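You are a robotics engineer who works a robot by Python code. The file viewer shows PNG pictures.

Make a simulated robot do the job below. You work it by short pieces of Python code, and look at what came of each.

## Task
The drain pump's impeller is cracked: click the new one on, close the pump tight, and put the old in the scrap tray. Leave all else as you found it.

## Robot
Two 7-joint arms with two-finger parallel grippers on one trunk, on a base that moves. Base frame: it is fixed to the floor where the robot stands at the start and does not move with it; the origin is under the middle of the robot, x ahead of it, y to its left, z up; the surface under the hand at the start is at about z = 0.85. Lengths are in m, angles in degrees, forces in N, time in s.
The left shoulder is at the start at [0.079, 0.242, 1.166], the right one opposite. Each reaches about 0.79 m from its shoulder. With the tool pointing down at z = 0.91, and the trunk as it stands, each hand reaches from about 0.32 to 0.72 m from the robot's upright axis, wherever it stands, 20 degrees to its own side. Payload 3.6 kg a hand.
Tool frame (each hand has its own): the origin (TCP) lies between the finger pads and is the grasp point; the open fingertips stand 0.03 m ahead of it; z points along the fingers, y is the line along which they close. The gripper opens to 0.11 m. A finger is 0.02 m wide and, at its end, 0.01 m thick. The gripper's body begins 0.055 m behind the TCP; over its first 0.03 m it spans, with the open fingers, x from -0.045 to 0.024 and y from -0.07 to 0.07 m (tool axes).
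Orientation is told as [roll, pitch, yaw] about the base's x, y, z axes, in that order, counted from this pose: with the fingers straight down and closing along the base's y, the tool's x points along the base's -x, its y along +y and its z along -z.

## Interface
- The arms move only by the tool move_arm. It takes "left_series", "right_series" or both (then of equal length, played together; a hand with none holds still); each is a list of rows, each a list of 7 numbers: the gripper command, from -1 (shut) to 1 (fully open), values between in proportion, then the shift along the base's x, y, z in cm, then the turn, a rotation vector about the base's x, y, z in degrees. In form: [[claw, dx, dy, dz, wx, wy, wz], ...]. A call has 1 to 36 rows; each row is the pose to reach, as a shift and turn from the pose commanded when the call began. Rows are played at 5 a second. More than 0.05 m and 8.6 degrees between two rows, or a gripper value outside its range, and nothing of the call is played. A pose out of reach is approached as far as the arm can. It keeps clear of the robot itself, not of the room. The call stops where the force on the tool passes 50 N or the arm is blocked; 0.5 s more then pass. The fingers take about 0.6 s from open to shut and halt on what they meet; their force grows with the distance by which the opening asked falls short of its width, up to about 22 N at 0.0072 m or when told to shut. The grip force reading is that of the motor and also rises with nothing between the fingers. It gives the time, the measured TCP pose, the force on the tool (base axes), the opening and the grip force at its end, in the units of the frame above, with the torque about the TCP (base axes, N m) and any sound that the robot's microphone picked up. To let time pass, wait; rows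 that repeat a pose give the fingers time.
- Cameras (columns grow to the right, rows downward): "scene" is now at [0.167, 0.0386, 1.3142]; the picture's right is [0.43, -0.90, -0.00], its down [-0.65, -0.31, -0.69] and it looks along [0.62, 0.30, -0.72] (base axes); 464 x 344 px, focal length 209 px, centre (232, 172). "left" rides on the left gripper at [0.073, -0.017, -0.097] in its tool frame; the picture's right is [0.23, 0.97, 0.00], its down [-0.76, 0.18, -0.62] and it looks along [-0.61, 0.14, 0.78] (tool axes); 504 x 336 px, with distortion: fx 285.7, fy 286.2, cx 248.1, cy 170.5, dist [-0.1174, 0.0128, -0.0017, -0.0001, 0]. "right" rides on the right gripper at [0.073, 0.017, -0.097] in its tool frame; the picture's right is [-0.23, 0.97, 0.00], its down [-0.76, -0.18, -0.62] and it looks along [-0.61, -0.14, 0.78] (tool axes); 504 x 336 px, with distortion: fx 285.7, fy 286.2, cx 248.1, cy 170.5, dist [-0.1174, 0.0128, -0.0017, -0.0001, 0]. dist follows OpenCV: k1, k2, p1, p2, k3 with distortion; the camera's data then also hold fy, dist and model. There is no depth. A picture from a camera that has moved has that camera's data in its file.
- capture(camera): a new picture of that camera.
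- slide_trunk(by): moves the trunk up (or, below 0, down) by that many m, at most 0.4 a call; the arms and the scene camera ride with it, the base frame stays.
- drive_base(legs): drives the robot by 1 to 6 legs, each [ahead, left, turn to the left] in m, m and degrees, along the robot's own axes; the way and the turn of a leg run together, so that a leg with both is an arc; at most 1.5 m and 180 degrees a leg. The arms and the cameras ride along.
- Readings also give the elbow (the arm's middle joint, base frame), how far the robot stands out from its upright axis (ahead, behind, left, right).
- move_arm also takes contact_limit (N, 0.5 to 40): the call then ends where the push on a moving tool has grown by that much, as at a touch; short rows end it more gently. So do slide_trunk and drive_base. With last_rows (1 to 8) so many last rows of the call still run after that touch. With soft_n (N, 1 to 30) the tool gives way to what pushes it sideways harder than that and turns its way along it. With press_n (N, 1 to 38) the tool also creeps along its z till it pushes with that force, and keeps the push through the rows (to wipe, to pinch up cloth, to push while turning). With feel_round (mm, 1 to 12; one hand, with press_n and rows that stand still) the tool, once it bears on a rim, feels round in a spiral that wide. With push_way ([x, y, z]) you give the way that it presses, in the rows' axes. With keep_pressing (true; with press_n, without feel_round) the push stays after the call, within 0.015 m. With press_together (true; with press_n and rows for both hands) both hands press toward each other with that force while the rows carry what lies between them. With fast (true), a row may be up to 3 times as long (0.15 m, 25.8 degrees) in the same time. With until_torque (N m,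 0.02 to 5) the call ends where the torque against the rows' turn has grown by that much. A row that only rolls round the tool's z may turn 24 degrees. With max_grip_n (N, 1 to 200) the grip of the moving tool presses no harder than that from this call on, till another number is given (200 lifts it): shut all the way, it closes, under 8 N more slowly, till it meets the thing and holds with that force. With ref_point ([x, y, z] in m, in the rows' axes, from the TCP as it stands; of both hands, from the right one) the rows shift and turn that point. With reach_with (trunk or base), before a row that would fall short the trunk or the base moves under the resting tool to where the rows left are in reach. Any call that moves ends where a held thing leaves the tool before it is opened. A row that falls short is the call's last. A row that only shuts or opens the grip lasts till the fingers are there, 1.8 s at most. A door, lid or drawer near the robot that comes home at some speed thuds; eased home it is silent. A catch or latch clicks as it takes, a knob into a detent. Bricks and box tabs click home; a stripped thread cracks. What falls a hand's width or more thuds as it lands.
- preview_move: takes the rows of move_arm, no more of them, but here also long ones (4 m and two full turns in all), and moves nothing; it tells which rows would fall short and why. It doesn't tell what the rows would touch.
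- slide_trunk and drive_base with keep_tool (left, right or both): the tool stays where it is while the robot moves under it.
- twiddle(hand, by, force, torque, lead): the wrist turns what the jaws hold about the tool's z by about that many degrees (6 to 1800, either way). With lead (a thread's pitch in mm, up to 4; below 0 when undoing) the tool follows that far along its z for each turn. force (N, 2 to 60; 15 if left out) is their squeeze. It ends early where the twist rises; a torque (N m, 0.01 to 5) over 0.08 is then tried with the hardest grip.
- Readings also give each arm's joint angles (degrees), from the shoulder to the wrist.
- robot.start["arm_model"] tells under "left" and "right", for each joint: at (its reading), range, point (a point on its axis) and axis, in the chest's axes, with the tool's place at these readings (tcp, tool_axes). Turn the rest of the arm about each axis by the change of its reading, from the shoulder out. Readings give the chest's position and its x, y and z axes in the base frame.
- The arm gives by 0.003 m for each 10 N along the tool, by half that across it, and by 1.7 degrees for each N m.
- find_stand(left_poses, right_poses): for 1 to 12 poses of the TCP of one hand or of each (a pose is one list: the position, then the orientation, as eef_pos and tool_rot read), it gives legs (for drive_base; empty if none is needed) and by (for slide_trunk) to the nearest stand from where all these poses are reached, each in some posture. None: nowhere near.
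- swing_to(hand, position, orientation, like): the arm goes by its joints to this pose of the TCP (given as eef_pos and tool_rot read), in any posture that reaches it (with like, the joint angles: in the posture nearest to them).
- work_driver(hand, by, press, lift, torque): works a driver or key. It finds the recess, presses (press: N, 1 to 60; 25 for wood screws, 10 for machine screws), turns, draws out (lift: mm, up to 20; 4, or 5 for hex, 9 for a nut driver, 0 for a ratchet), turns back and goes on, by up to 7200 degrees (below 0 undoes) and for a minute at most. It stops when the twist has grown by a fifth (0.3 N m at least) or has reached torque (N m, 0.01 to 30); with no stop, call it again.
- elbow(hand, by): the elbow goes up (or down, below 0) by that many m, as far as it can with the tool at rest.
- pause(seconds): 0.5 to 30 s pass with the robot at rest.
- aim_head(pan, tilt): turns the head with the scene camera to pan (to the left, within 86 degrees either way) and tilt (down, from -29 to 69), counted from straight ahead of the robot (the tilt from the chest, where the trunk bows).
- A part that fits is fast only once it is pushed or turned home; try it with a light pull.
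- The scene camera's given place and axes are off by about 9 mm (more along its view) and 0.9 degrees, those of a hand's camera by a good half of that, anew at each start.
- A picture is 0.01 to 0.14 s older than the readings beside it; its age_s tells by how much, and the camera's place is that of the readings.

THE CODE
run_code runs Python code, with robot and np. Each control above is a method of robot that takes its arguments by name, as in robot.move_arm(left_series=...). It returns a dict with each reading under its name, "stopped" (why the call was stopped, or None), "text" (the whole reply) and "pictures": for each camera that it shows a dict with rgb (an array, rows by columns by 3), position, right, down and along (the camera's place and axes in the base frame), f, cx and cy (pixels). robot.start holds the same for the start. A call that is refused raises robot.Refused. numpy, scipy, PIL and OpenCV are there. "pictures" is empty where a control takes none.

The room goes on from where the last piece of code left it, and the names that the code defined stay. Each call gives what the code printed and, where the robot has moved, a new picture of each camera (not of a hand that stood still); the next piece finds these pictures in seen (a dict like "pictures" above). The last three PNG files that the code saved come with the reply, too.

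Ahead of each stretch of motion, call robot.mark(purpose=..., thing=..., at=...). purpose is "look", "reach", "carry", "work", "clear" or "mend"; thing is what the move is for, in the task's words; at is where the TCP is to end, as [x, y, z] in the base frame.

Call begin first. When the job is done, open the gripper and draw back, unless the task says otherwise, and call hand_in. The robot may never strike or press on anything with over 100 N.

Request:
begin()

```text
The code runs in /workdir/runs/start0.
clock: 0.0
left_eef_pos: [0.3823, 0.2952, 1.171]
left_tool_rot: [0.0, 0.0, 0.2]
left_wrist_force: [1.2, 0.7, 0.8]
left_ft_torque: [0.05, 0.01, -0.03]
left_gripper_width: 0.1101
left_grasp_force: 0.1
left_joint angles: [-1.7, 132.2, 30.3, 116.9, 163.9, -100.0, 70.8]
left_elbow: [0.1462, 0.4615, 1.3796]
right_eef_pos: [0.4047, -0.0712, 1.1641]
right_tool_rot: [0.1, 0.2, 0.0]
right_wrist_force: [0.0, 0.5, -0.4]
right_ft_torque: [0.02, 0.02, 0.0]
right_gripper_width: 0.11
right_grasp_force: 0.1
right_joint angles: [127.0, 25.4, -87.3, 104.8, -102.9, 120.1, -139.2]
right_elbow: [0.3368, -0.349, 1.3005]
trunk travel left (down, up): [-0.282, 0.481]
robot x, y, heading: [0.0013, -0.0031, -0.0]
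stands out: [0.464, 0.27, 0.542, 0.406]
chest position: [0.0599, 0.0006, 1.1686]
chest axes: [[0.9864, 0.0, -0.1641], [0.0, 1.0, -0.0001], [0.1641, 0.0001, 0.9864]]
head pan, tilt: [25.6, 46.2]
at 0 s; pictures: scene, right, left
```

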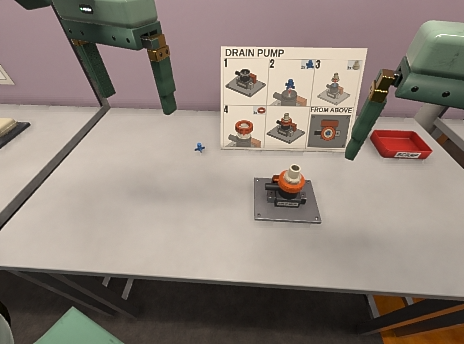

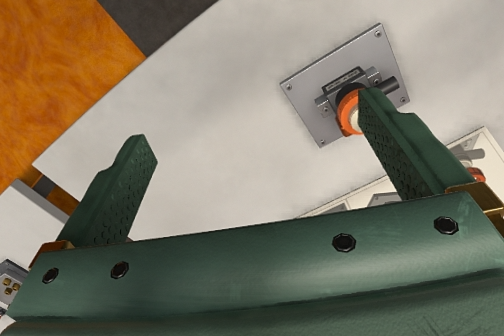

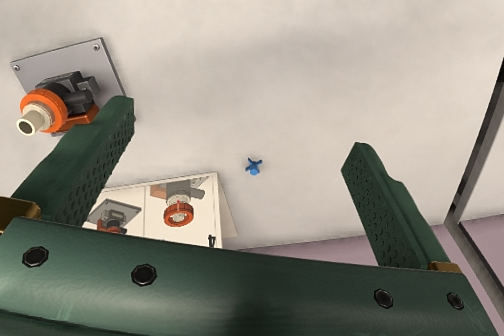

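```python
from PIL import Image
import cv2
print(robot.start.keys())
P=robot.start['pictures']
for k,v in P.items():
    print(k,{a:(b if a!='rgb' else b.shape) for a,b in v.items()})
def zoom(p,box,s,name):
    im=Image.fromarray(p['rgb'] if isinstance(p,dict) else p).crop(box)
    im.resize((im.width*s,im.height*s),Image.LANCZOS).save(name)
zoom(P['scene'],(212,40,372,160),7,'a.png')
zoom(P['scene'],(240,150,340,230),10,'b.png')
zoom(P['left'],(0,30,160,150),6,'c.png')
print(robot.start['arm_model'])
```

```text
dict_keys(['stopped', 'text', 'clock', 'left_eef_pos', 'left_tool_rot', 'left_wrist_force', 'left_ft_torque', 'left_gripper_width', 'left_grasp_force', 'left_joint angles', 'left_elbow', 'right_eef_pos', 'right_tool_rot', 'right_wrist_force', 'right_ft_torque', 'right_gripper_width', 'right_grasp_force', 'right_joint angles', 'right_elbow', 'trunk travel left (down, up)', 'robot x, y, heading', 'stands out', 'chest position', 'chest axes', 'head pan, tilt', 'pictures', 'arm_model'])
scene {'position': array([0.167 , 0.0386, 1.3142]), 'right': array([ 4.319e-01, -9.019e-01, -1.000e-04]), 'down': array([-0.6515, -0.3119, -0.6915]), 'along': array([ 0.6237,  0.2988, -0.7223]), 'f': 209.2, 'cx': 232.0, 'cy': 172.0, 'age_s': 0.114, 'rgb': (344, 464, 3)}
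right {'position': array([ 0.3326, -0.0532,  1.2603]), 'right': array([0.2269, 0.974 , 0.001 ]), 'down': array([ 0.7624, -0.1781,  0.6222]), 'along': array([ 0.6061, -0.1404, -0.7828]), 'f': 285.7, 'cx': 248.1, 'cy': 170.5, 'fy': 286.2, 'dist': array([-1.174e-01,  1.280e-02, -1.700e-03, -1.000e-04,  0.000e+00]), 'model': 'radial', 'age_s': 0.115, 'rgb': (336, 504, 3)}
left {'position': array([0.3082, 0.2775, 1.2701]), 'right': array([-2.286e-01,  9.736e-01, -1.000e-04]), 'down': array([0.7606, 0.1786, 0.6241]), 'along': array([ 0.6077,  0.1427, -0.7813]), 'f': 285.7, 'cx': 248.1, 'cy': 170.5, 'fy': 286.2, 'dist': array([-1.174e-01,  1.280e-02, -1.700e-03, -1.000e-04,  0.000e+00]), 'model': 'radial', 'age_s': 0.095, 'rgb': (336, 504, 3)}
{'left': {'at': [-1.73, 132.23, 30.34, 116.86, 163.86, -99.98, 70.81], 'range': [[-66.0, 170.0], [-23.0, 147.0], [-147.0, 147.0], [2.0, 144.0], [-164.0, 164.0], [-164.0, 164.0], [-172.0, 172.0]], 'point': [[0.0194, 0.1736, 0.0002], [0.0194, 0.2416, 0.0002], [0.0212, 0.3109, 0.0631], [0.0511, 0.4627, 0.22], [0.1341, 0.4187, 0.2427], [0.285, 0.2939, 0.2441], [0.2941, 0.2939, 0.1899]], 'axis': [[0.0, -1.0, -0.0001], [0.9996, 0.0, -0.0296], [-0.0199, -0.7404, -0.6719], [0.4859, 0.5802, -0.6537], [-0.7705, 0.6374, -0.0071], [-0.8889, -0.2858, 0.3581], [-0.1653, -0.0002, 0.9862]], 'slides': [False, False, False, False, False, False, False], 'tcp': [0.3164, 0.294, 0.0567], 'tool_axes': [[-0.9862, -0.0013, -0.1653], [-0.0013, 1.0, 0.0], [0.1653, 0.0002, -0.9862]]}, 'right': {'at': [126.95, 25.43, -87.25, 104.83, -102.94, 120.09, -139.16], 'range': [[-66.0, 170.0], [-23.0, 147.0], [-147.0, 147.0], [2.0, 144.0], [-164.0, 164.0], [-164.0, 164.0], [-172.0, 172.0]], 'point': [[0.0194, -0.1738, 0.0002], [0.0194, -0.2418, 0.0002], [0.0869, -0.282, 0.051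], [0.2536, -0.3495, 0.1783], [0.2872, -0.2644, 0.2094], [0.3105, -0.0721, 0.2383], [0.3195, -0.072, 0.184]], 'axis': [[0.0, -1.0, -0.0001], [0.6016, 0.0001, -0.7988], [0.7214, -0.4294, 0.5433], [-0.6173, -0.0434, 0.7855], [0.1186, 0.9819, 0.1474], [-0.4773, 0.655, -0.5858], [0.1634, 0.0004, -0.9866]], 'slides': [False, False, False, False, False, False, False], 'tcp': [0.3415, -0.072, 0.0508], 'tool_axes': [[-0.9866, -0.0005, -0.1634], [-0.0005, 1.0, 0.0003], [0.1634, 0.0004, -0.9866]]}}
at 0 s; pictures: a.png, b.png, c.png
```

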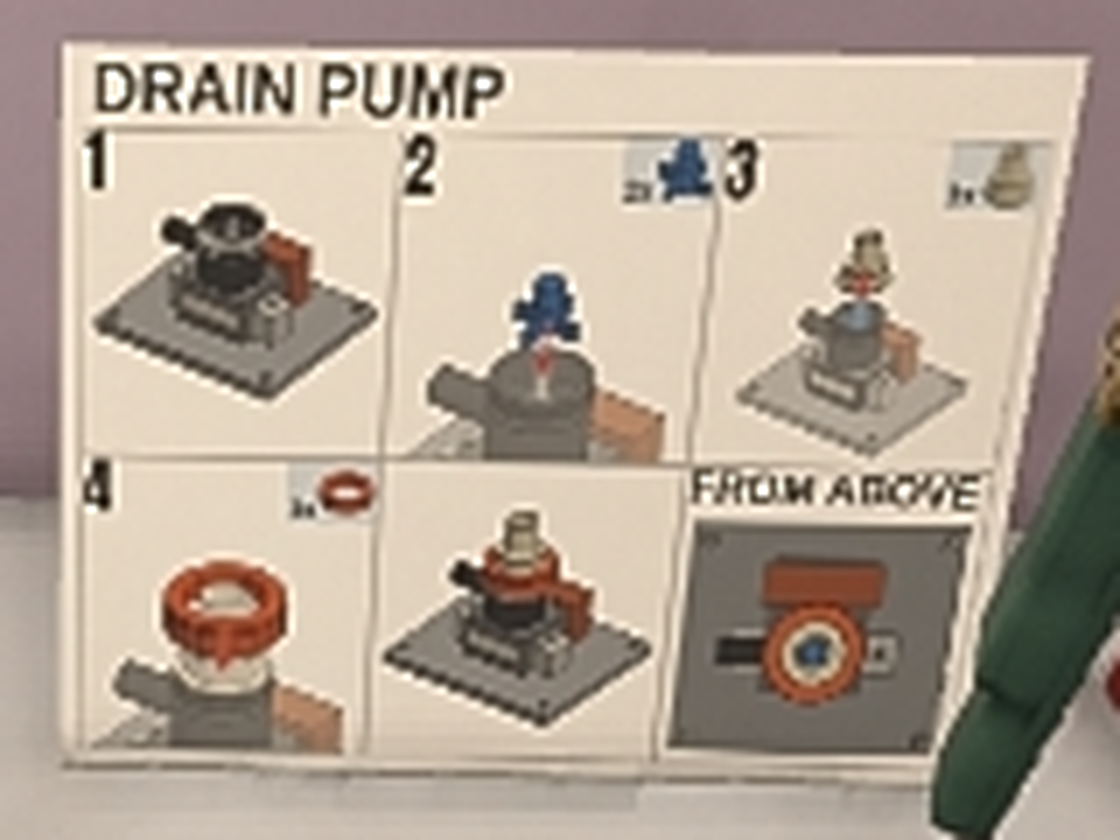

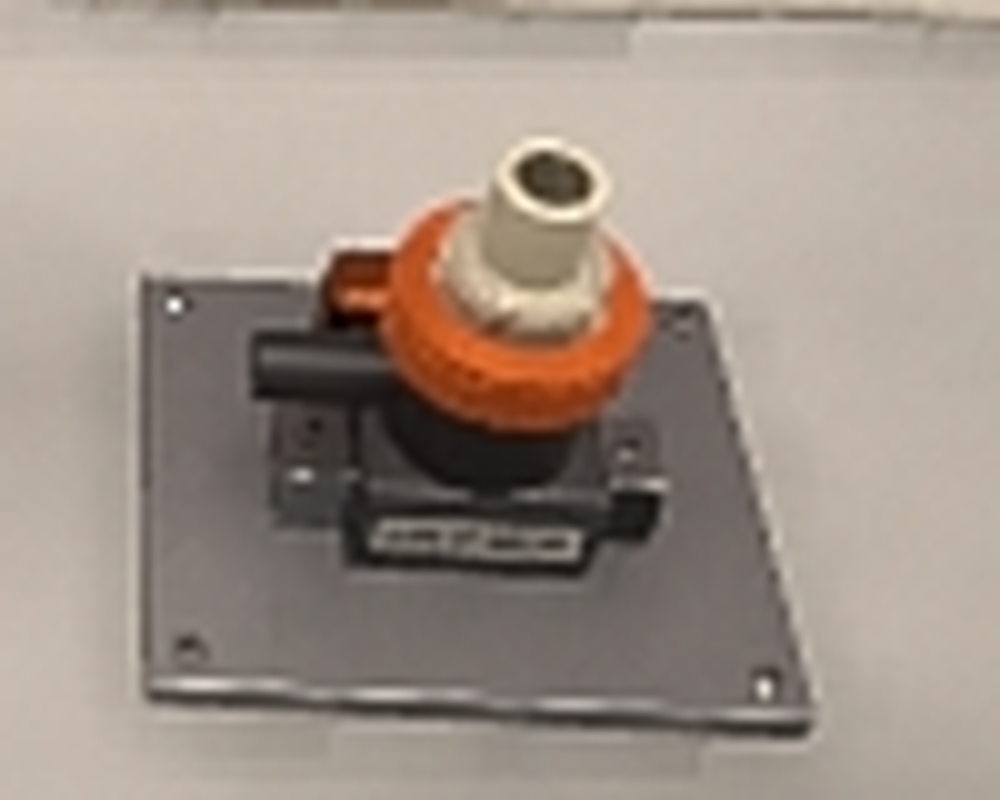

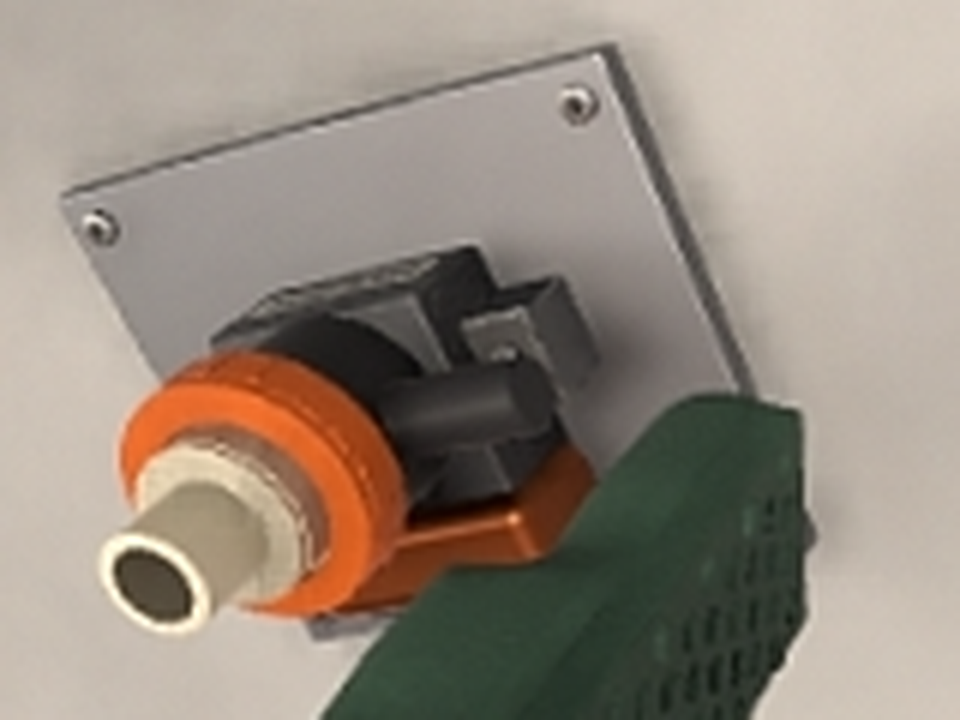

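```python
def ray(p,u,v):
    if 'dist' in p:
        K=np.array([[p['f'],0,p['cx']],[0,p['fy'],p['cy']],[0,0,1]])
        x,y=cv2.undistortPointsIter(np.array([[[u,v]]],float),K,np.array(p['dist']),None,None,(3,100,1e-9))[0,0]
    else:
        x,y=(u-p['cx'])/p['f'],(v-p['cy'])/p['f']
    d=p['along']+x*p['right']+y*p['down']
    return np.array(p['position']),d/np.linalg.norm(d)
def onz(p,u,v,z):
    o,d=ray(p,u,v); return o+d*(z-o[2])/d[2]
def tri(*obs):
    A=np.zeros((3,3));b=np.zeros(3);rs=[]
    for p,u,v in obs:
        o,d=ray(p,u,v);M=np.eye(3)-np.outer(d,d);A+=M;b+=M@o;rs.append((o,M))
    x=np.linalg.solve(A,b)
    return x,[round(float(np.linalg.norm(M@(x-o))),4) for o,M in rs]
def proj(p,X):
    X=np.atleast_2d(X)-p['position']
    c=np.stack([X@p['right'],X@p['down'],X@p['along']],1)
    if 'dist' in p:
        K=np.array([[p['f'],0,p['cx']],[0,p['fy'],p['cy']],[0,0,1]])
        return cv2.projectPoints(c,np.zeros(3),np.zeros(3),K,np.array(p['dist']))[0][:,0]
    return np.stack([c[:,0]/c[:,2]*p['f']+p['cx'],c[:,1]/c[:,2]*p['f']+p['cy']],1)
np.set_printoptions(precision=4,suppress=True)
S,L,R=P['scene'],P['left'],P['right']
print('top',tri((S,295,167.5),(L,25.3,125.7)))
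print('imp',tri((S,199.5,148.5),(L,254,167)))
print('plate near-left',tri((S,258.3,214.4),(L,95.8,47),(R,377.5,33)))
print('plate near-right',tri((S,316.3,218),(L,16,67.6),(R,289,87)))
for uv in [(372,132),(420,131),(432,152),(381,151)]: print(onz(S,*uv,0.88))
for uv in [(221,149),(345,152),(0,268),(463,296),(108,108),(420,119)]: print(onz(S,*uv,0.85))
zoom(P['right'],(270,10,430,160),6,'a.png')
zoom(P['left'],(234,147,274,187),20,'b.png')
zoom(P['scene'],(0,0,464,344),3,'c.png')
```

```text
top (array([0.5191, 0.0539, 0.9909]), [0.0009, 0.0009])
imp (array([0.5964, 0.3578, 0.8804]), [0.0043, 0.0043])
plate near-left (array([0.4504, 0.0972, 0.8708]), [0.005, 0.0041, 0.0029])
plate near-right (array([ 0.5004, -0.0308,  0.8733]), [0.0034, 0.0046, 0.0021])
[ 0.9302 -0.1418  0.88  ]
[ 1.0101 -0.2948  0.88  ]
[ 0.894  -0.3144  0.88  ]
[ 0.8298 -0.169   0.88  ]
[0.6501 0.3119 0.85  ]
[ 0.8173 -0.0735  0.85  ]
[0.0981 0.5548 0.85  ]
[ 0.4599 -0.323   0.85  ]
[0.6824 0.8828 0.85  ]
[ 1.1654 -0.3285  0.85  ]
at 0 s; pictures: a.png, b.png, c.png
```

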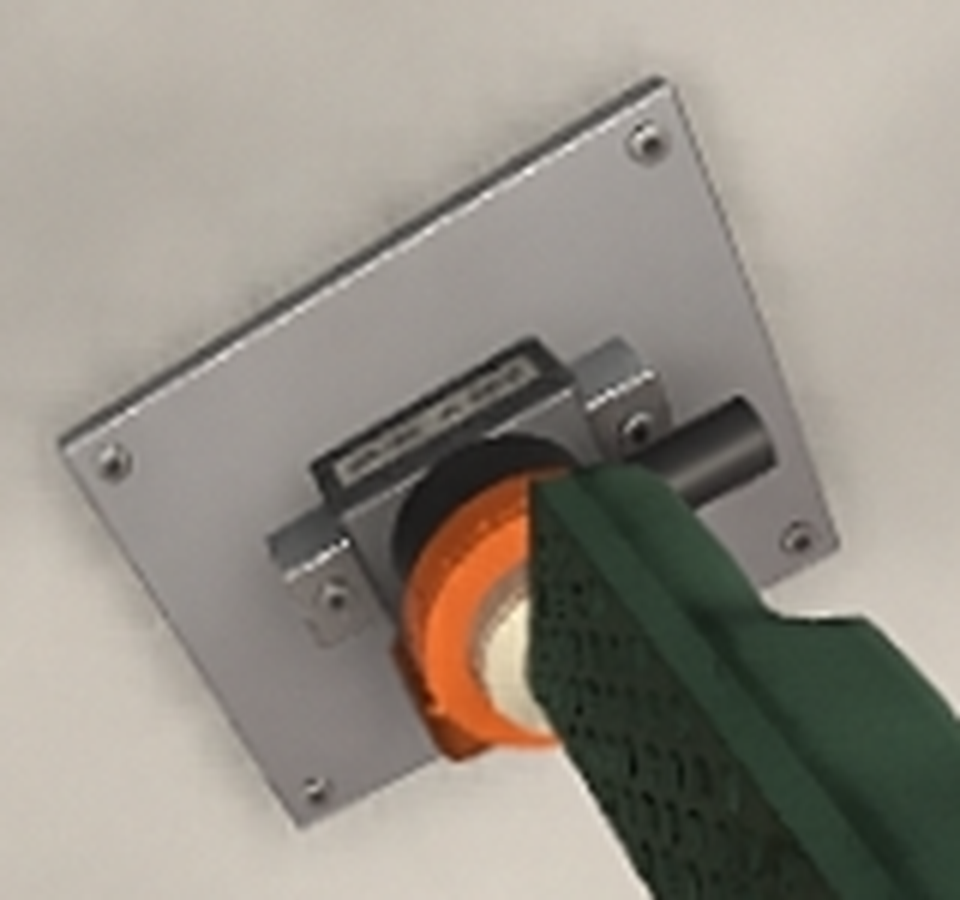

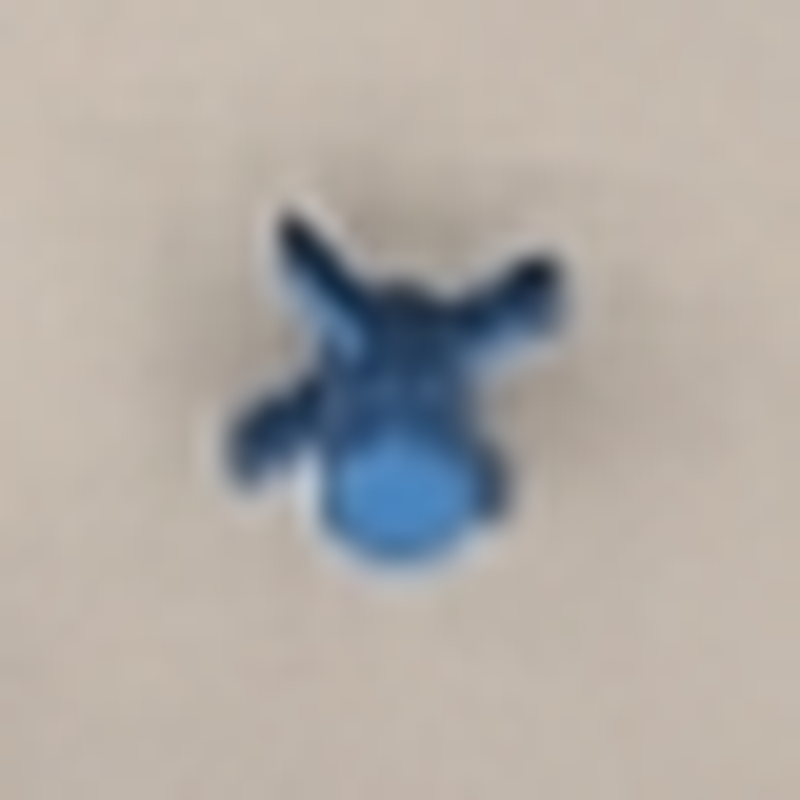

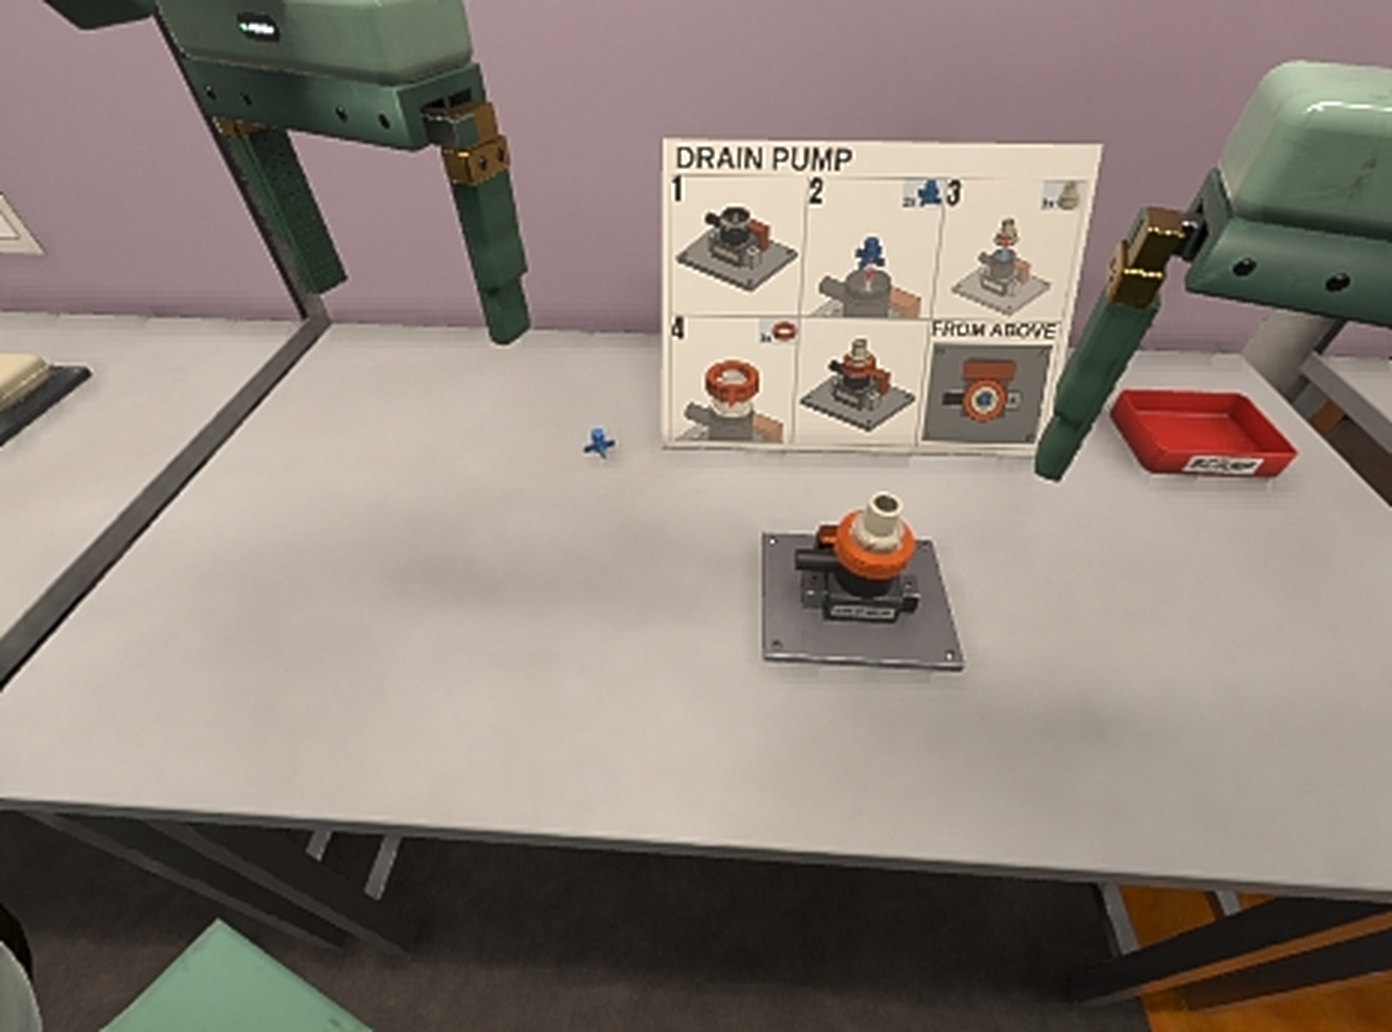

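```python
from scipy.spatial.transform import Rotation as Rot
from scipy.optimize import least_squares
from PIL import ImageDraw
def overlay(p,box,s,name,curves=(),pts=()):
    im=Image.fromarray(p['rgb']).crop(box); im=im.resize((im.width*s,im.height*s),Image.BICUBIC)
    d=ImageDraw.Draw(im)
    for c in curves:
        uv=(proj(p,c)+0.5-np.array(box[:2]))*s
        for q in uv: d.ellipse([q[0]-1,q[1]-1,q[0]+1,q[1]+1],fill=(0,255,0))
    for c in pts:
        q=(np.array(c)+0.5-np.array(box[:2]))*s; d.ellipse([q[0]-2,q[1]-2,q[0]+2,q[1]+2],fill=(255,0,255))
    im.save(name)
def circ(x,y,z,r,n=48):
    t=np.linspace(0,2*np.pi,n,endpoint=False); return np.stack([x+r*np.cos(t),y+r*np.sin(t),z+0*t],1)
print(tri((L,95.7,46.8),(R,377.5,33.2)),tri((L,16,67.3),(R,288.5,86.5)),tri((L,83.5,88.5),(R,375.7,81)))
cs=[circ(.519,.054,.991,.0105),circ(.519,.054,.955,.029),circ(.519,.054,.941,.029)]
overlay(L,(0,30,160,150),6,'a.png',cs)
overlay(R,(270,10,430,160),6,'b.png',cs)
overlay(S,(240,150,340,230),10,'c.png',cs)
for yaw in (0,-30,-60):
    r=robot.preview_move(left_series=[[1,13.7,-24.1,-10,0,0,yaw],[1,13.7,-24.1,-20,0,0,yaw]],right_series=[[1,4,-12,-3,0,0,45]]*2)
    print(r['text'])
print(robot.find_stand(right_poses=[[0.89,-0.22,0.92,0,0,0]]))
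```

```text
(array([0.4516, 0.0945, 0.8711]), [0.002, 0.002]) (array([ 0.5007, -0.0322,  0.8742]), [0.0033, 0.0033]) (array([0.5067, 0.0838, 0.8952]), [0.0015, 0.0015])
left hand would fall short: row 1, 2 (row 1: joint 2 at its end (1 is at the shoulder); short by 0.099 m and 0.0 degrees; another posture of the arm reaches the last pose; with reach_with the robot looks for a place from which the rows are in reach)
right hand would fall short: row 1, 2 (row 1: joint 7 at its end (1 is at the shoulder); short by 0.054 m and 19.0 degrees; another posture of the arm reaches the last pose; with reach_with the robot looks for a place from which the rows are in reach)
left hand would fall short: row 1, 2 (row 1: joint 2 at its end (1 is at the shoulder); short by 0.099 m and 10.0 degrees; another posture of the arm reaches the last pose; with reach_with the robot looks for a place from which the rows are in reach)
right hand would fall short: row 1, 2 (row 1: joint 7 at its end (1 is at the shoulder); short by 0.054 m and 19.0 degrees; another posture of the arm reaches the last pose; with reach_with the robot looks for a place from which the rows are in reach)
left hand would fall short: row 1, 2 (row 1: joint 2 at its end (1 is at the shoulder); short by 0.098 m and 20.0 degrees; another posture of the arm reaches the last pose; with reach_with the robot looks for a place from which the rows are in reach)
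right hand would fall short: row 1, 2 (row 1: joint 7 at its end (1 is at the shoulder); short by 0.054 m and 19.0 degrees; another posture of the arm reaches the last pose; with reach_with the robot looks for a place from which the rows are in reach)
{'stopped': None, 'text': 'legs: [[0.225, -0.075, 0.0], [0.0, 0.0, 30.0]]\nby: 0.0', 'legs': [[0.225, -0.075, 0.0], [0.0, 0.0, 30.0]], 'by': 0.0, 'pictures': {}}
at 0 s; pictures: scene, a.png, b.png, c.png
```

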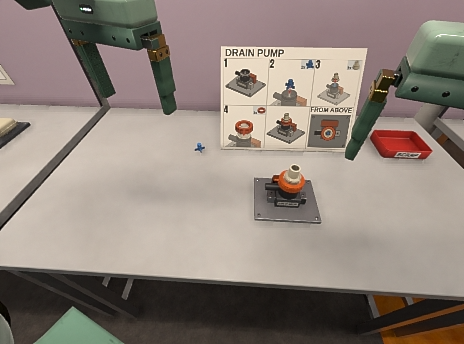

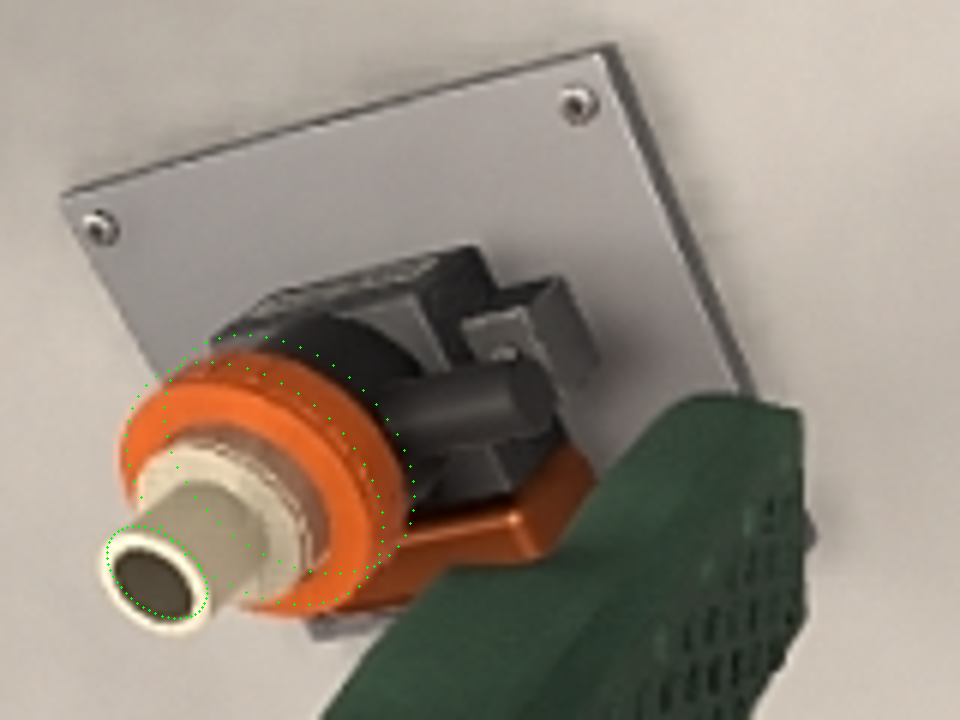

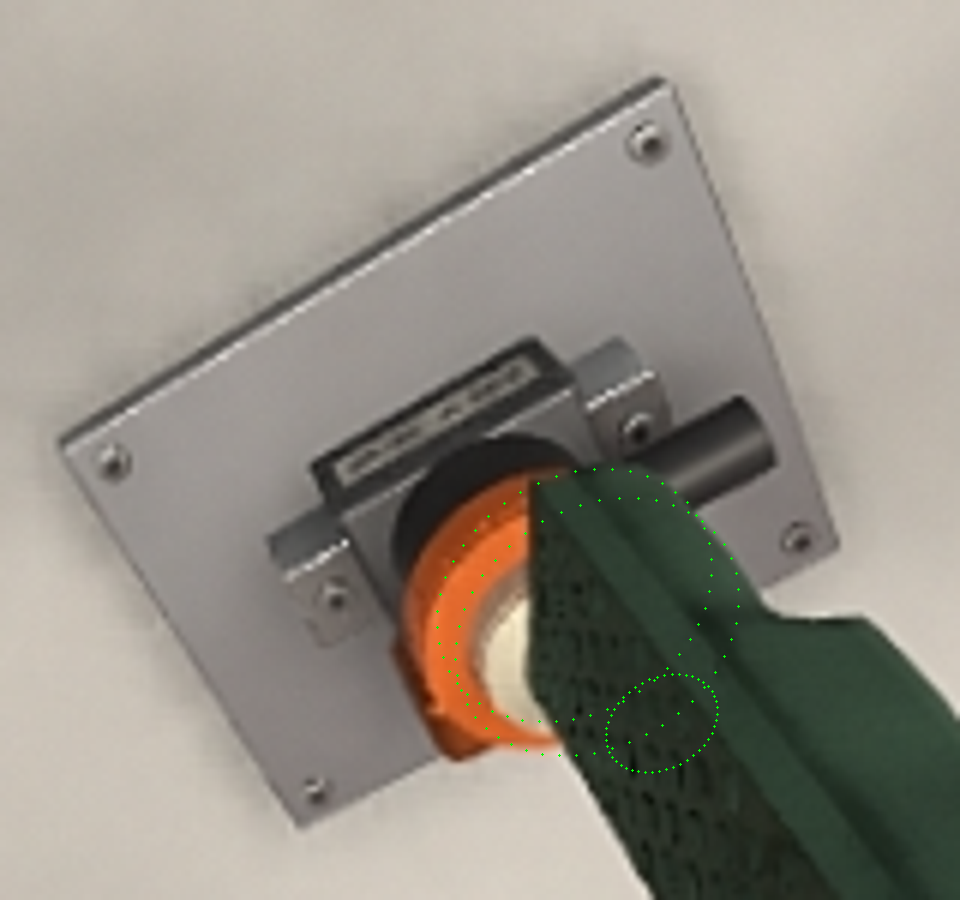

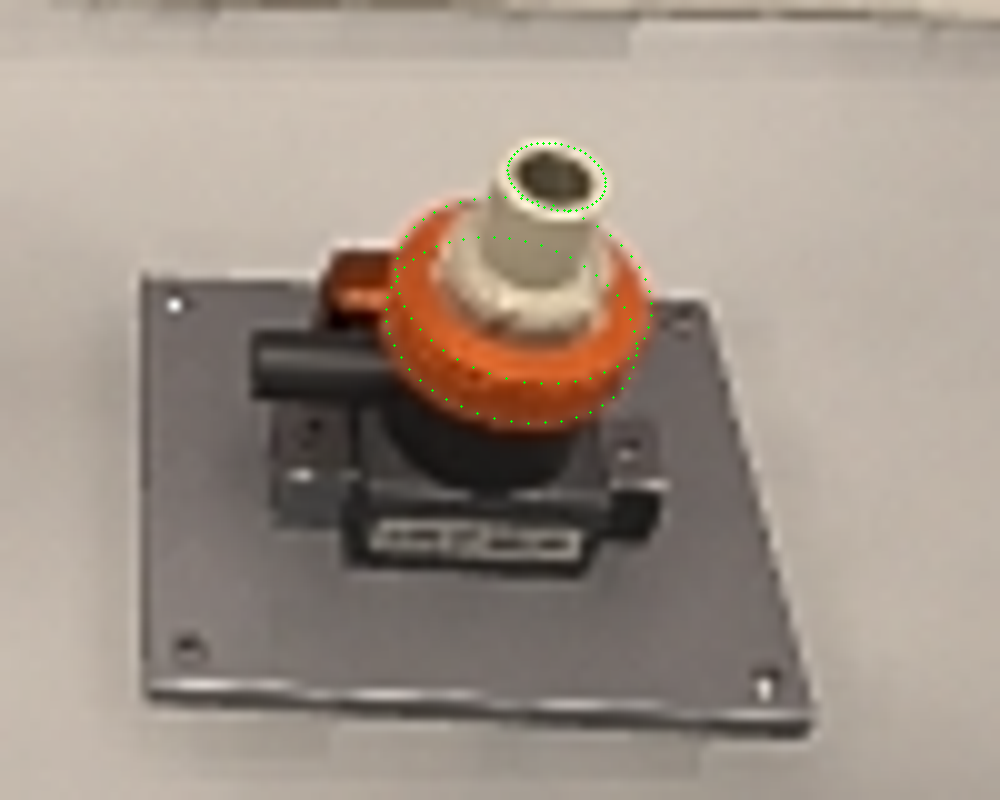

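```python
AM=robot.start['arm_model']
st=robot.start
R0=np.diag([-1.,1,-1])
def Rtool(rpy): return Rot.from_euler('xyz',rpy,degrees=True).as_matrix()@R0
def fk(h,q,s=None,full=False):
    s=s or st; m=AM[h]; Rm=np.eye(3); t=np.zeros(3); pts=[]
    for i in range(7):
        a=np.array(m['axis'][i]);a=a/np.linalg.norm(a);p=np.array(m['point'][i])
        pts.append(Rm@p+t)
        Ri=cv2.Rodrigues(a*np.radians(q[i]-m['at'][i]))[0]
        t=t+Rm@(p-Ri@p);Rm=Rm@Ri
    C=np.array(s['chest axes']).T;c=np.array(s['chest position'])
    pos=C@(Rm@np.array(m['tcp'])+t)+c; Rt=C@Rm@np.array(m['tool_axes']).T
    if full: return pos,Rt,np.array(pts)@C.T+c
    return pos,Rt
print(fk('left',st['left_joint angles'],full=True))
def ik(h,pos,rpy,q0,w=1e-4):
    rg=np.array(AM[h]['range']);Rd=Rtool(rpy);q0=np.clip(q0,rg[:,0]+.1,rg[:,1]-.1)
    def f(q):
        p,Rt=fk(h,q)
        return np.r_[(p-pos)*10,Rot.from_matrix(Rt@Rd.T).as_rotvec()*2,w*(q-q0)]
    r=least_squares(f,q0,bounds=(rg[:,0],rg[:,1]),max_nfev=60)
    return r.x,np.linalg.norm(r.fun[:6])
rng=np.random.default_rng(0)
def allik(h,pos,rpy,n=40):
    rg=np.array(AM[h]['range']);out=[]
    for i in range(n):
        q,e=ik(h,pos,rpy,rng.uniform(rg[:,0],rg[:,1]))
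        if e<3e-3: out.append(q)
    out.sort(key=lambda q:(q[5]>0,q[0]))
    for q in out: print(q.round(0),'margin',np.minimum(q-rg[:,0],rg[:,1]-q).min().round(0),'elbow',fk(h,q,full=True)[2][3].round(2))
for h in ('left','right'):
    print(h);allik(h,[.519,.052,.98],[0,0,0])
```

```text
(array([0.381 , 0.2947, 1.1724]), array([[-0.9999, -0.0011,  0.0003],
       [-0.0011,  1.    , -0.0003],
       [-0.0003, -0.0003, -0.9999]]), array([[0.0791, 0.1742, 1.1656],
       [0.0791, 0.2422, 1.1656],
       [0.0911, 0.3115, 1.2273],
       [0.1463, 0.4634, 1.3771],
       [0.2319, 0.4195, 1.3858],
       [0.381 , 0.2947, 1.3624],
       [0.381 , 0.2946, 1.3075]]))
left
[  74.    9.  -52.   86.  133. -164.  135.] margin 0.0 elbow [0.37 0.27 1.05]
[  79.   12.  -59.   86.  126. -148.  124.] margin 16.0 elbow [0.37 0.28 1.07]
[  96.   17.  -84.   86.  125. -116.  107.] margin 39.0 elbow [0.39 0.31 1.15]
[  99.   18.  -88.   86.  126. -112.  105.] margin 38.0 elbow [0.39 0.31 1.16]
[  99.   18.  -88.   86.  126. -111.  105.] margin 38.0 elbow [0.39 0.31 1.16]
[ 109.   17. -102.   86.  129.  -97.   97.] margin 35.0 elbow [0.38 0.3  1.21]
[ 109.   17. -103.   86.  130.  -97.   97.] margin 34.0 elbow [0.38 0.3  1.21]
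[ 106.   17.  -98.   86. -115.  101. -144.] margin 28.0 elbow [0.38 0.31 1.2 ]
[ 119.   13. -117.   86.  -93.   84. -140.] margin 30.0 elbow [0.38 0.29 1.26]
right
[  78.   -8.  -56.   69.  116. -150.  124.] margin 14.0 elbow [ 0.37 -0.18  1.07]
[  81.   -6.  -60.   69.  116. -144.  121.] margin 17.0 elbow [ 0.38 -0.18  1.08]
[  82.   -5.  -62.   69.  116. -141.  119.] margin 18.0 elbow [ 0.38 -0.19  1.09]
[  88.   -3.  -72.   69.  119. -129.  114.] margin 20.0 elbow [ 0.39 -0.2   1.11]
[ 102.   -1.  -93.   69.  127. -107.  103.] margin 22.0 elbow [ 0.39 -0.21  1.18]
[ 102.   -1.  -94.   69.  128. -106.  103.] margin 22.0 elbow [ 0.39 -0.21  1.18]
[ 103.   -1.  -95.   69.  129. -105.  102.] margin 22.0 elbow [ 0.39 -0.21  1.18]
[ 110.   -2. -106.   69.  135.  -95.   96.] margin 21.0 elbow [ 0.39 -0.2   1.22]
[ 122.   -8. -125.   69.  150.  -79.   84.] margin 14.0 elbow [ 0.37 -0.17  1.27]
[ 74. -11. -47.  69. 149. 164. 163.] margin 0.0 elbow [ 0.36 -0.16  1.05]
[ 74. -11. -47.  69. 149. 164. 163.] margin 0.0 elbow [ 0.36 -0.16  1.05]
[ 74. -11. -47.  69. 149. 164. 163.] margin 0.0 elbow [ 0.36 -0.16  1.05]
[ 76.  -9. -51.  69. 161. 157. 172.] margin 0.0 elbow [ 0.37 -0.17  1.06]
[ 76.  -9. -51.  69. 161. 157. 172.] margin 0.0 elbow [ 0.37 -0.17  1.06]
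[ 101.   -1.  -91.   69. -123.  108. -145.] margin 22.0 elbow [ 0.39 -0.21  1.17]
[ 117.   -5. -117.   69.  -87.   86. -140.] margin 18.0 elbow [ 0.38 -0.19  1.25]
[ 119.   -6. -120.   69.  -83.   83. -140.] margin 17.0 elbow [ 0.37 -0.18  1.25]
[ 121.   -7. -123.   69.  -78.   80. -141.] margin 16.0 elbow [ 0.37 -0.18  1.26]
[ 124.   -9. -128.   69.  -69.   76. -142.] margin 14.0 elbow [ 0.36 -0.17  1.28]
[ 124.   -9. -128.   69.  -69.   76. -142.] margin 14.0 elbow [ 0.36 -0.17  1.28]
[ 128.  -13. -135.   69.  -59.   72. -145.] margin 10.0 elbow [ 0.35 -0.15  1.29]
at 0 s; pictures: none, as the robot has not moved
```

```python
q0=np.array(st['left_joint angles'])
for tgt,yaw in (([.47,.12,1.10],-30),([.519,.052,1.08],-30)):
    q1,e=ik('left',tgt,[0,0,yaw],[100,25,-85,90,130,-110,75]);print(q1.round(0),e)
    for a in np.linspace(0,1,9):
        p,Rt=fk('left',q0+(q1-q0)*a);print(p.round(3),Rt[:,2].round(2))
for pos in ([.596,.358,.91],[.40,.22,.89],[.47,.27,.92]):
    print(pos,ik('left',pos,[0,0,-30],[99,18,-88,86,126,-112,75]))
print(robot.preview_move(right_series=[[-.4,2,-11,-4,0,0,15]])['text'])
print(ik('right',[.425,-.18,1.124],[0,0,15],st['right_joint angles']))
print(tri((S,221,149),(L,216.5,172)),onz(S,221,46,1.13))
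```

```text
[ 116.   31.  -89.  101.  147. -120.   81.] 1.0022836683018676e-05
[0.381 0.295 1.172] [ 0. -0. -1.]
[0.375 0.364 1.174] [ 0.08 -0.15 -0.99]
[0.373 0.4   1.148] [ 0.13 -0.31 -0.94]
[0.386 0.397 1.113] [ 0.13 -0.46 -0.88]
[0.411 0.358 1.085] [ 0.06 -0.56 -0.82]
[0.439 0.295 1.074] [-0.03 -0.58 -0.82]
[0.457 0.223 1.077] [-0.11 -0.49 -0.87]
[0.464 0.161 1.087] [-0.11 -0.28 -0.95]
[0.47 0.12 1.1 ] [-0. -0. -1.]
[ 111.   16.  -88.   82.  141. -120.   77.] 1.294332122001924e-05
[0.381 0.295 1.172] [ 0. -0. -1.]
[0.384 0.372 1.174] [ 0.1  -0.18 -0.98]
[0.39  0.415 1.142] [ 0.16 -0.36 -0.92]
[0.413 0.412 1.095] [ 0.15 -0.53 -0.84]
[0.45  0.362 1.058] [ 0.07 -0.63 -0.77]
[0.486 0.281 1.043] [-0.05 -0.65 -0.76]
[0.508 0.19  1.047] [-0.16 -0.54 -0.83]
[0.515 0.109 1.061] [-0.15 -0.31 -0.94]
[0.519 0.052 1.08 ] [ 0. -0. -1.]
[0.596, 0.358, 0.91] (array([  87.6036,   44.1545,  -81.5065,   66.5664,  115.2972, -105.0794,
         25.1365]), np.float64(2.693920382517795e-05))
[0.4, 0.22, 0.89] (array([  85.1209,   54.6263,  -90.7395,  124.226 ,  107.7608, -101.8343,
         71.9531]), np.float64(2.796128250457674e-05))
[0.47, 0.27, 0.92] (array([  88.3732,   55.7093,  -86.2454,  109.1455,  115.5751, -105.2412,
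         56.6479]), np.float64(2.3807941814909726e-05))
every row is in reach
(array([ 126.5553,   44.0083,  -94.8223,  112.7309, -106.0434,  117.4544,
       -165.4415]), np.float64(1.1035310126601263e-05))
(array([0.6267, 0.2965, 0.8765]), [0.0031, 0.0031]) [0.7654 0.3603 1.13  ]
at 0 s; pictures: scene
```

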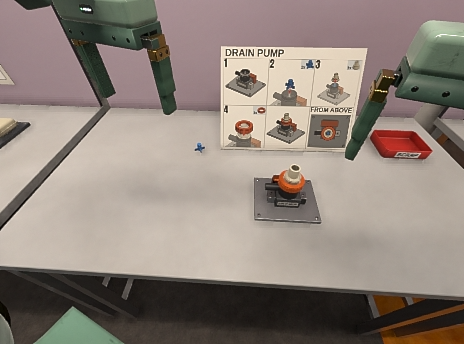

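```python
cur=dict(robot.start); LOG=[]
def upd(r,show=True,h=None):
    cur.update({k:v for k,v in r.items() if k!='pictures'})
    if show:
        print('stopped:',r.get('stopped'))
        for hh in ([h] if h else ['left','right']):
            print(hh,cur[hh+'_eef_pos'],cur[hh+'_tool_rot'],'F',cur[hh+'_wrist_force'],'T',cur[hh+'_ft_torque'],'w',cur[hh+'_gripper_width'],'g',cur[hh+'_grasp_force'],'q',cur[hh+'_joint angles'])
        for ln in r['text'].split('\n'):
            if ln.split(':')[0] not in robot.start: print('  |',ln)
    return r
def claw(w): return float(np.clip(w/0.11*2-1,-1,1))
def snap(c,name=None):
    r=robot.capture(camera=c);p=r['pictures'][c]
    if c!='scene':
        p['tcp']=np.array(cur[c+'_eef_pos']);p['rpy']=np.array(cur[c+'_tool_rot']);p['w']=cur[c+'_gripper_width']
    p['cam']=c;LOG.append(p);return p
def path(h,way,rpy=None,g0=None,g1=None,v=0.16,wv=35,blend=0.03,gspan=(0,1),rspan=(0,1),n=None):
    """smooth rows through way points (absolute), ease in and out"""
    p0=np.array(cur[h+'_eef_pos']);W=[p0]+[np.array(w,float) for w in way];pts=[p0]
    for i in range(1,len(W)-1):
        a,b,c=W[i-1],W[i],W[i+1];la,lc=np.linalg.norm(a-b),np.linalg.norm(c-b)
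        A=b+(a-b)/la*min(blend,la/2);C=b+(c-b)/lc*min(blend,lc/2)
        pts+=[(1-t)**2*A+2*t*(1-t)*b+t*t*C for t in np.linspace(0,1,12)]
    pts=np.array(pts+[W[-1]]);s=np.r_[0,np.cumsum(np.linalg.norm(np.diff(pts,axis=0),axis=1)+1e-9)]
    rv=np.zeros(3) if rpy is None else Rot.from_matrix(Rtool(rpy)@Rtool(cur[h+'_tool_rot']).T).as_rotvec(degrees=True)
    n=n or int(min(36,max(3,np.ceil(s[-1]/v*5),np.ceil(np.linalg.norm(rv)/(rspan[1]-rspan[0])/wv*5*1.1))))
    rows=[]
    for i in range(1,n+1):
        t=i/n;u=0.4*t+0.6*(3*t*t-2*t**3)
        p=np.array([np.interp(u*s[-1],s,pts[:,k]) for k in range(3)])
        g=g1 if g0 is None else g0+(g1-g0)*np.clip((u-gspan[0])/(gspan[1]-gspan[0]),0,1)
        rows.append([float(np.clip(g,-1,1))]+list(map(float,(p-p0)*100))+list(map(float,rv*np.clip((u-rspan[0])/(rspan[1]-rspan[0]),0,1))))
    return rows
def go(h,way,rpy=None,g0=None,g1=None,opts={},**k):
    return upd(robot.move_arm(**{h+'_series':path(h,way,rpy,g0,g1,**k)},**opts),h=h)
robot.mark(purpose='clear',thing='drain pump',at=[.44,-.17,1.11])
go('right',[[.44,-.17,1.11]],[0,0,15],1,claw(.03))
robot.mark(purpose='reach',thing="pump's ring nut",at=[.519,.052,1.09])
upd(robot.swing_to(hand='left',position=[.519,.052,1.09],orientation=[0,0,-30],like=[111,16,-88,82,141,-120,77]),h='left')
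L1=snap('left');R1=snap('right');S1=snap('scene')
zoom(L1,(0,0,504,336),3,'a.png');zoom(R1,(0,0,504,336),3,'b.png')
```

```text
stopped: None
right [0.4406, -0.1714, 1.109] [0.1, 0.0, 15.2] F [0.2, 0.2, 0.1] T [0.01, -0.01, -0.01] w 0.0296 g 0.1 q [124.3, 41.7, -95.9, 110.2, -107.0, 114.8, -165.0]
  | right joints allow a turn about the tool's z of: [360.0, -10.0]
stopped: None
left [0.5194, 0.0507, 1.0906] [0.0, 0.1, -29.9] F [0.7, 0.7, 0.3] T [-0.01, 0.02, 0.0] w 0.1101 g 0.0 q [113.3, 16.2, -89.1, 81.4, 143.1, -119.4, 76.7]
at 6 s; pictures: scene, right, left, a.png, b.png
```

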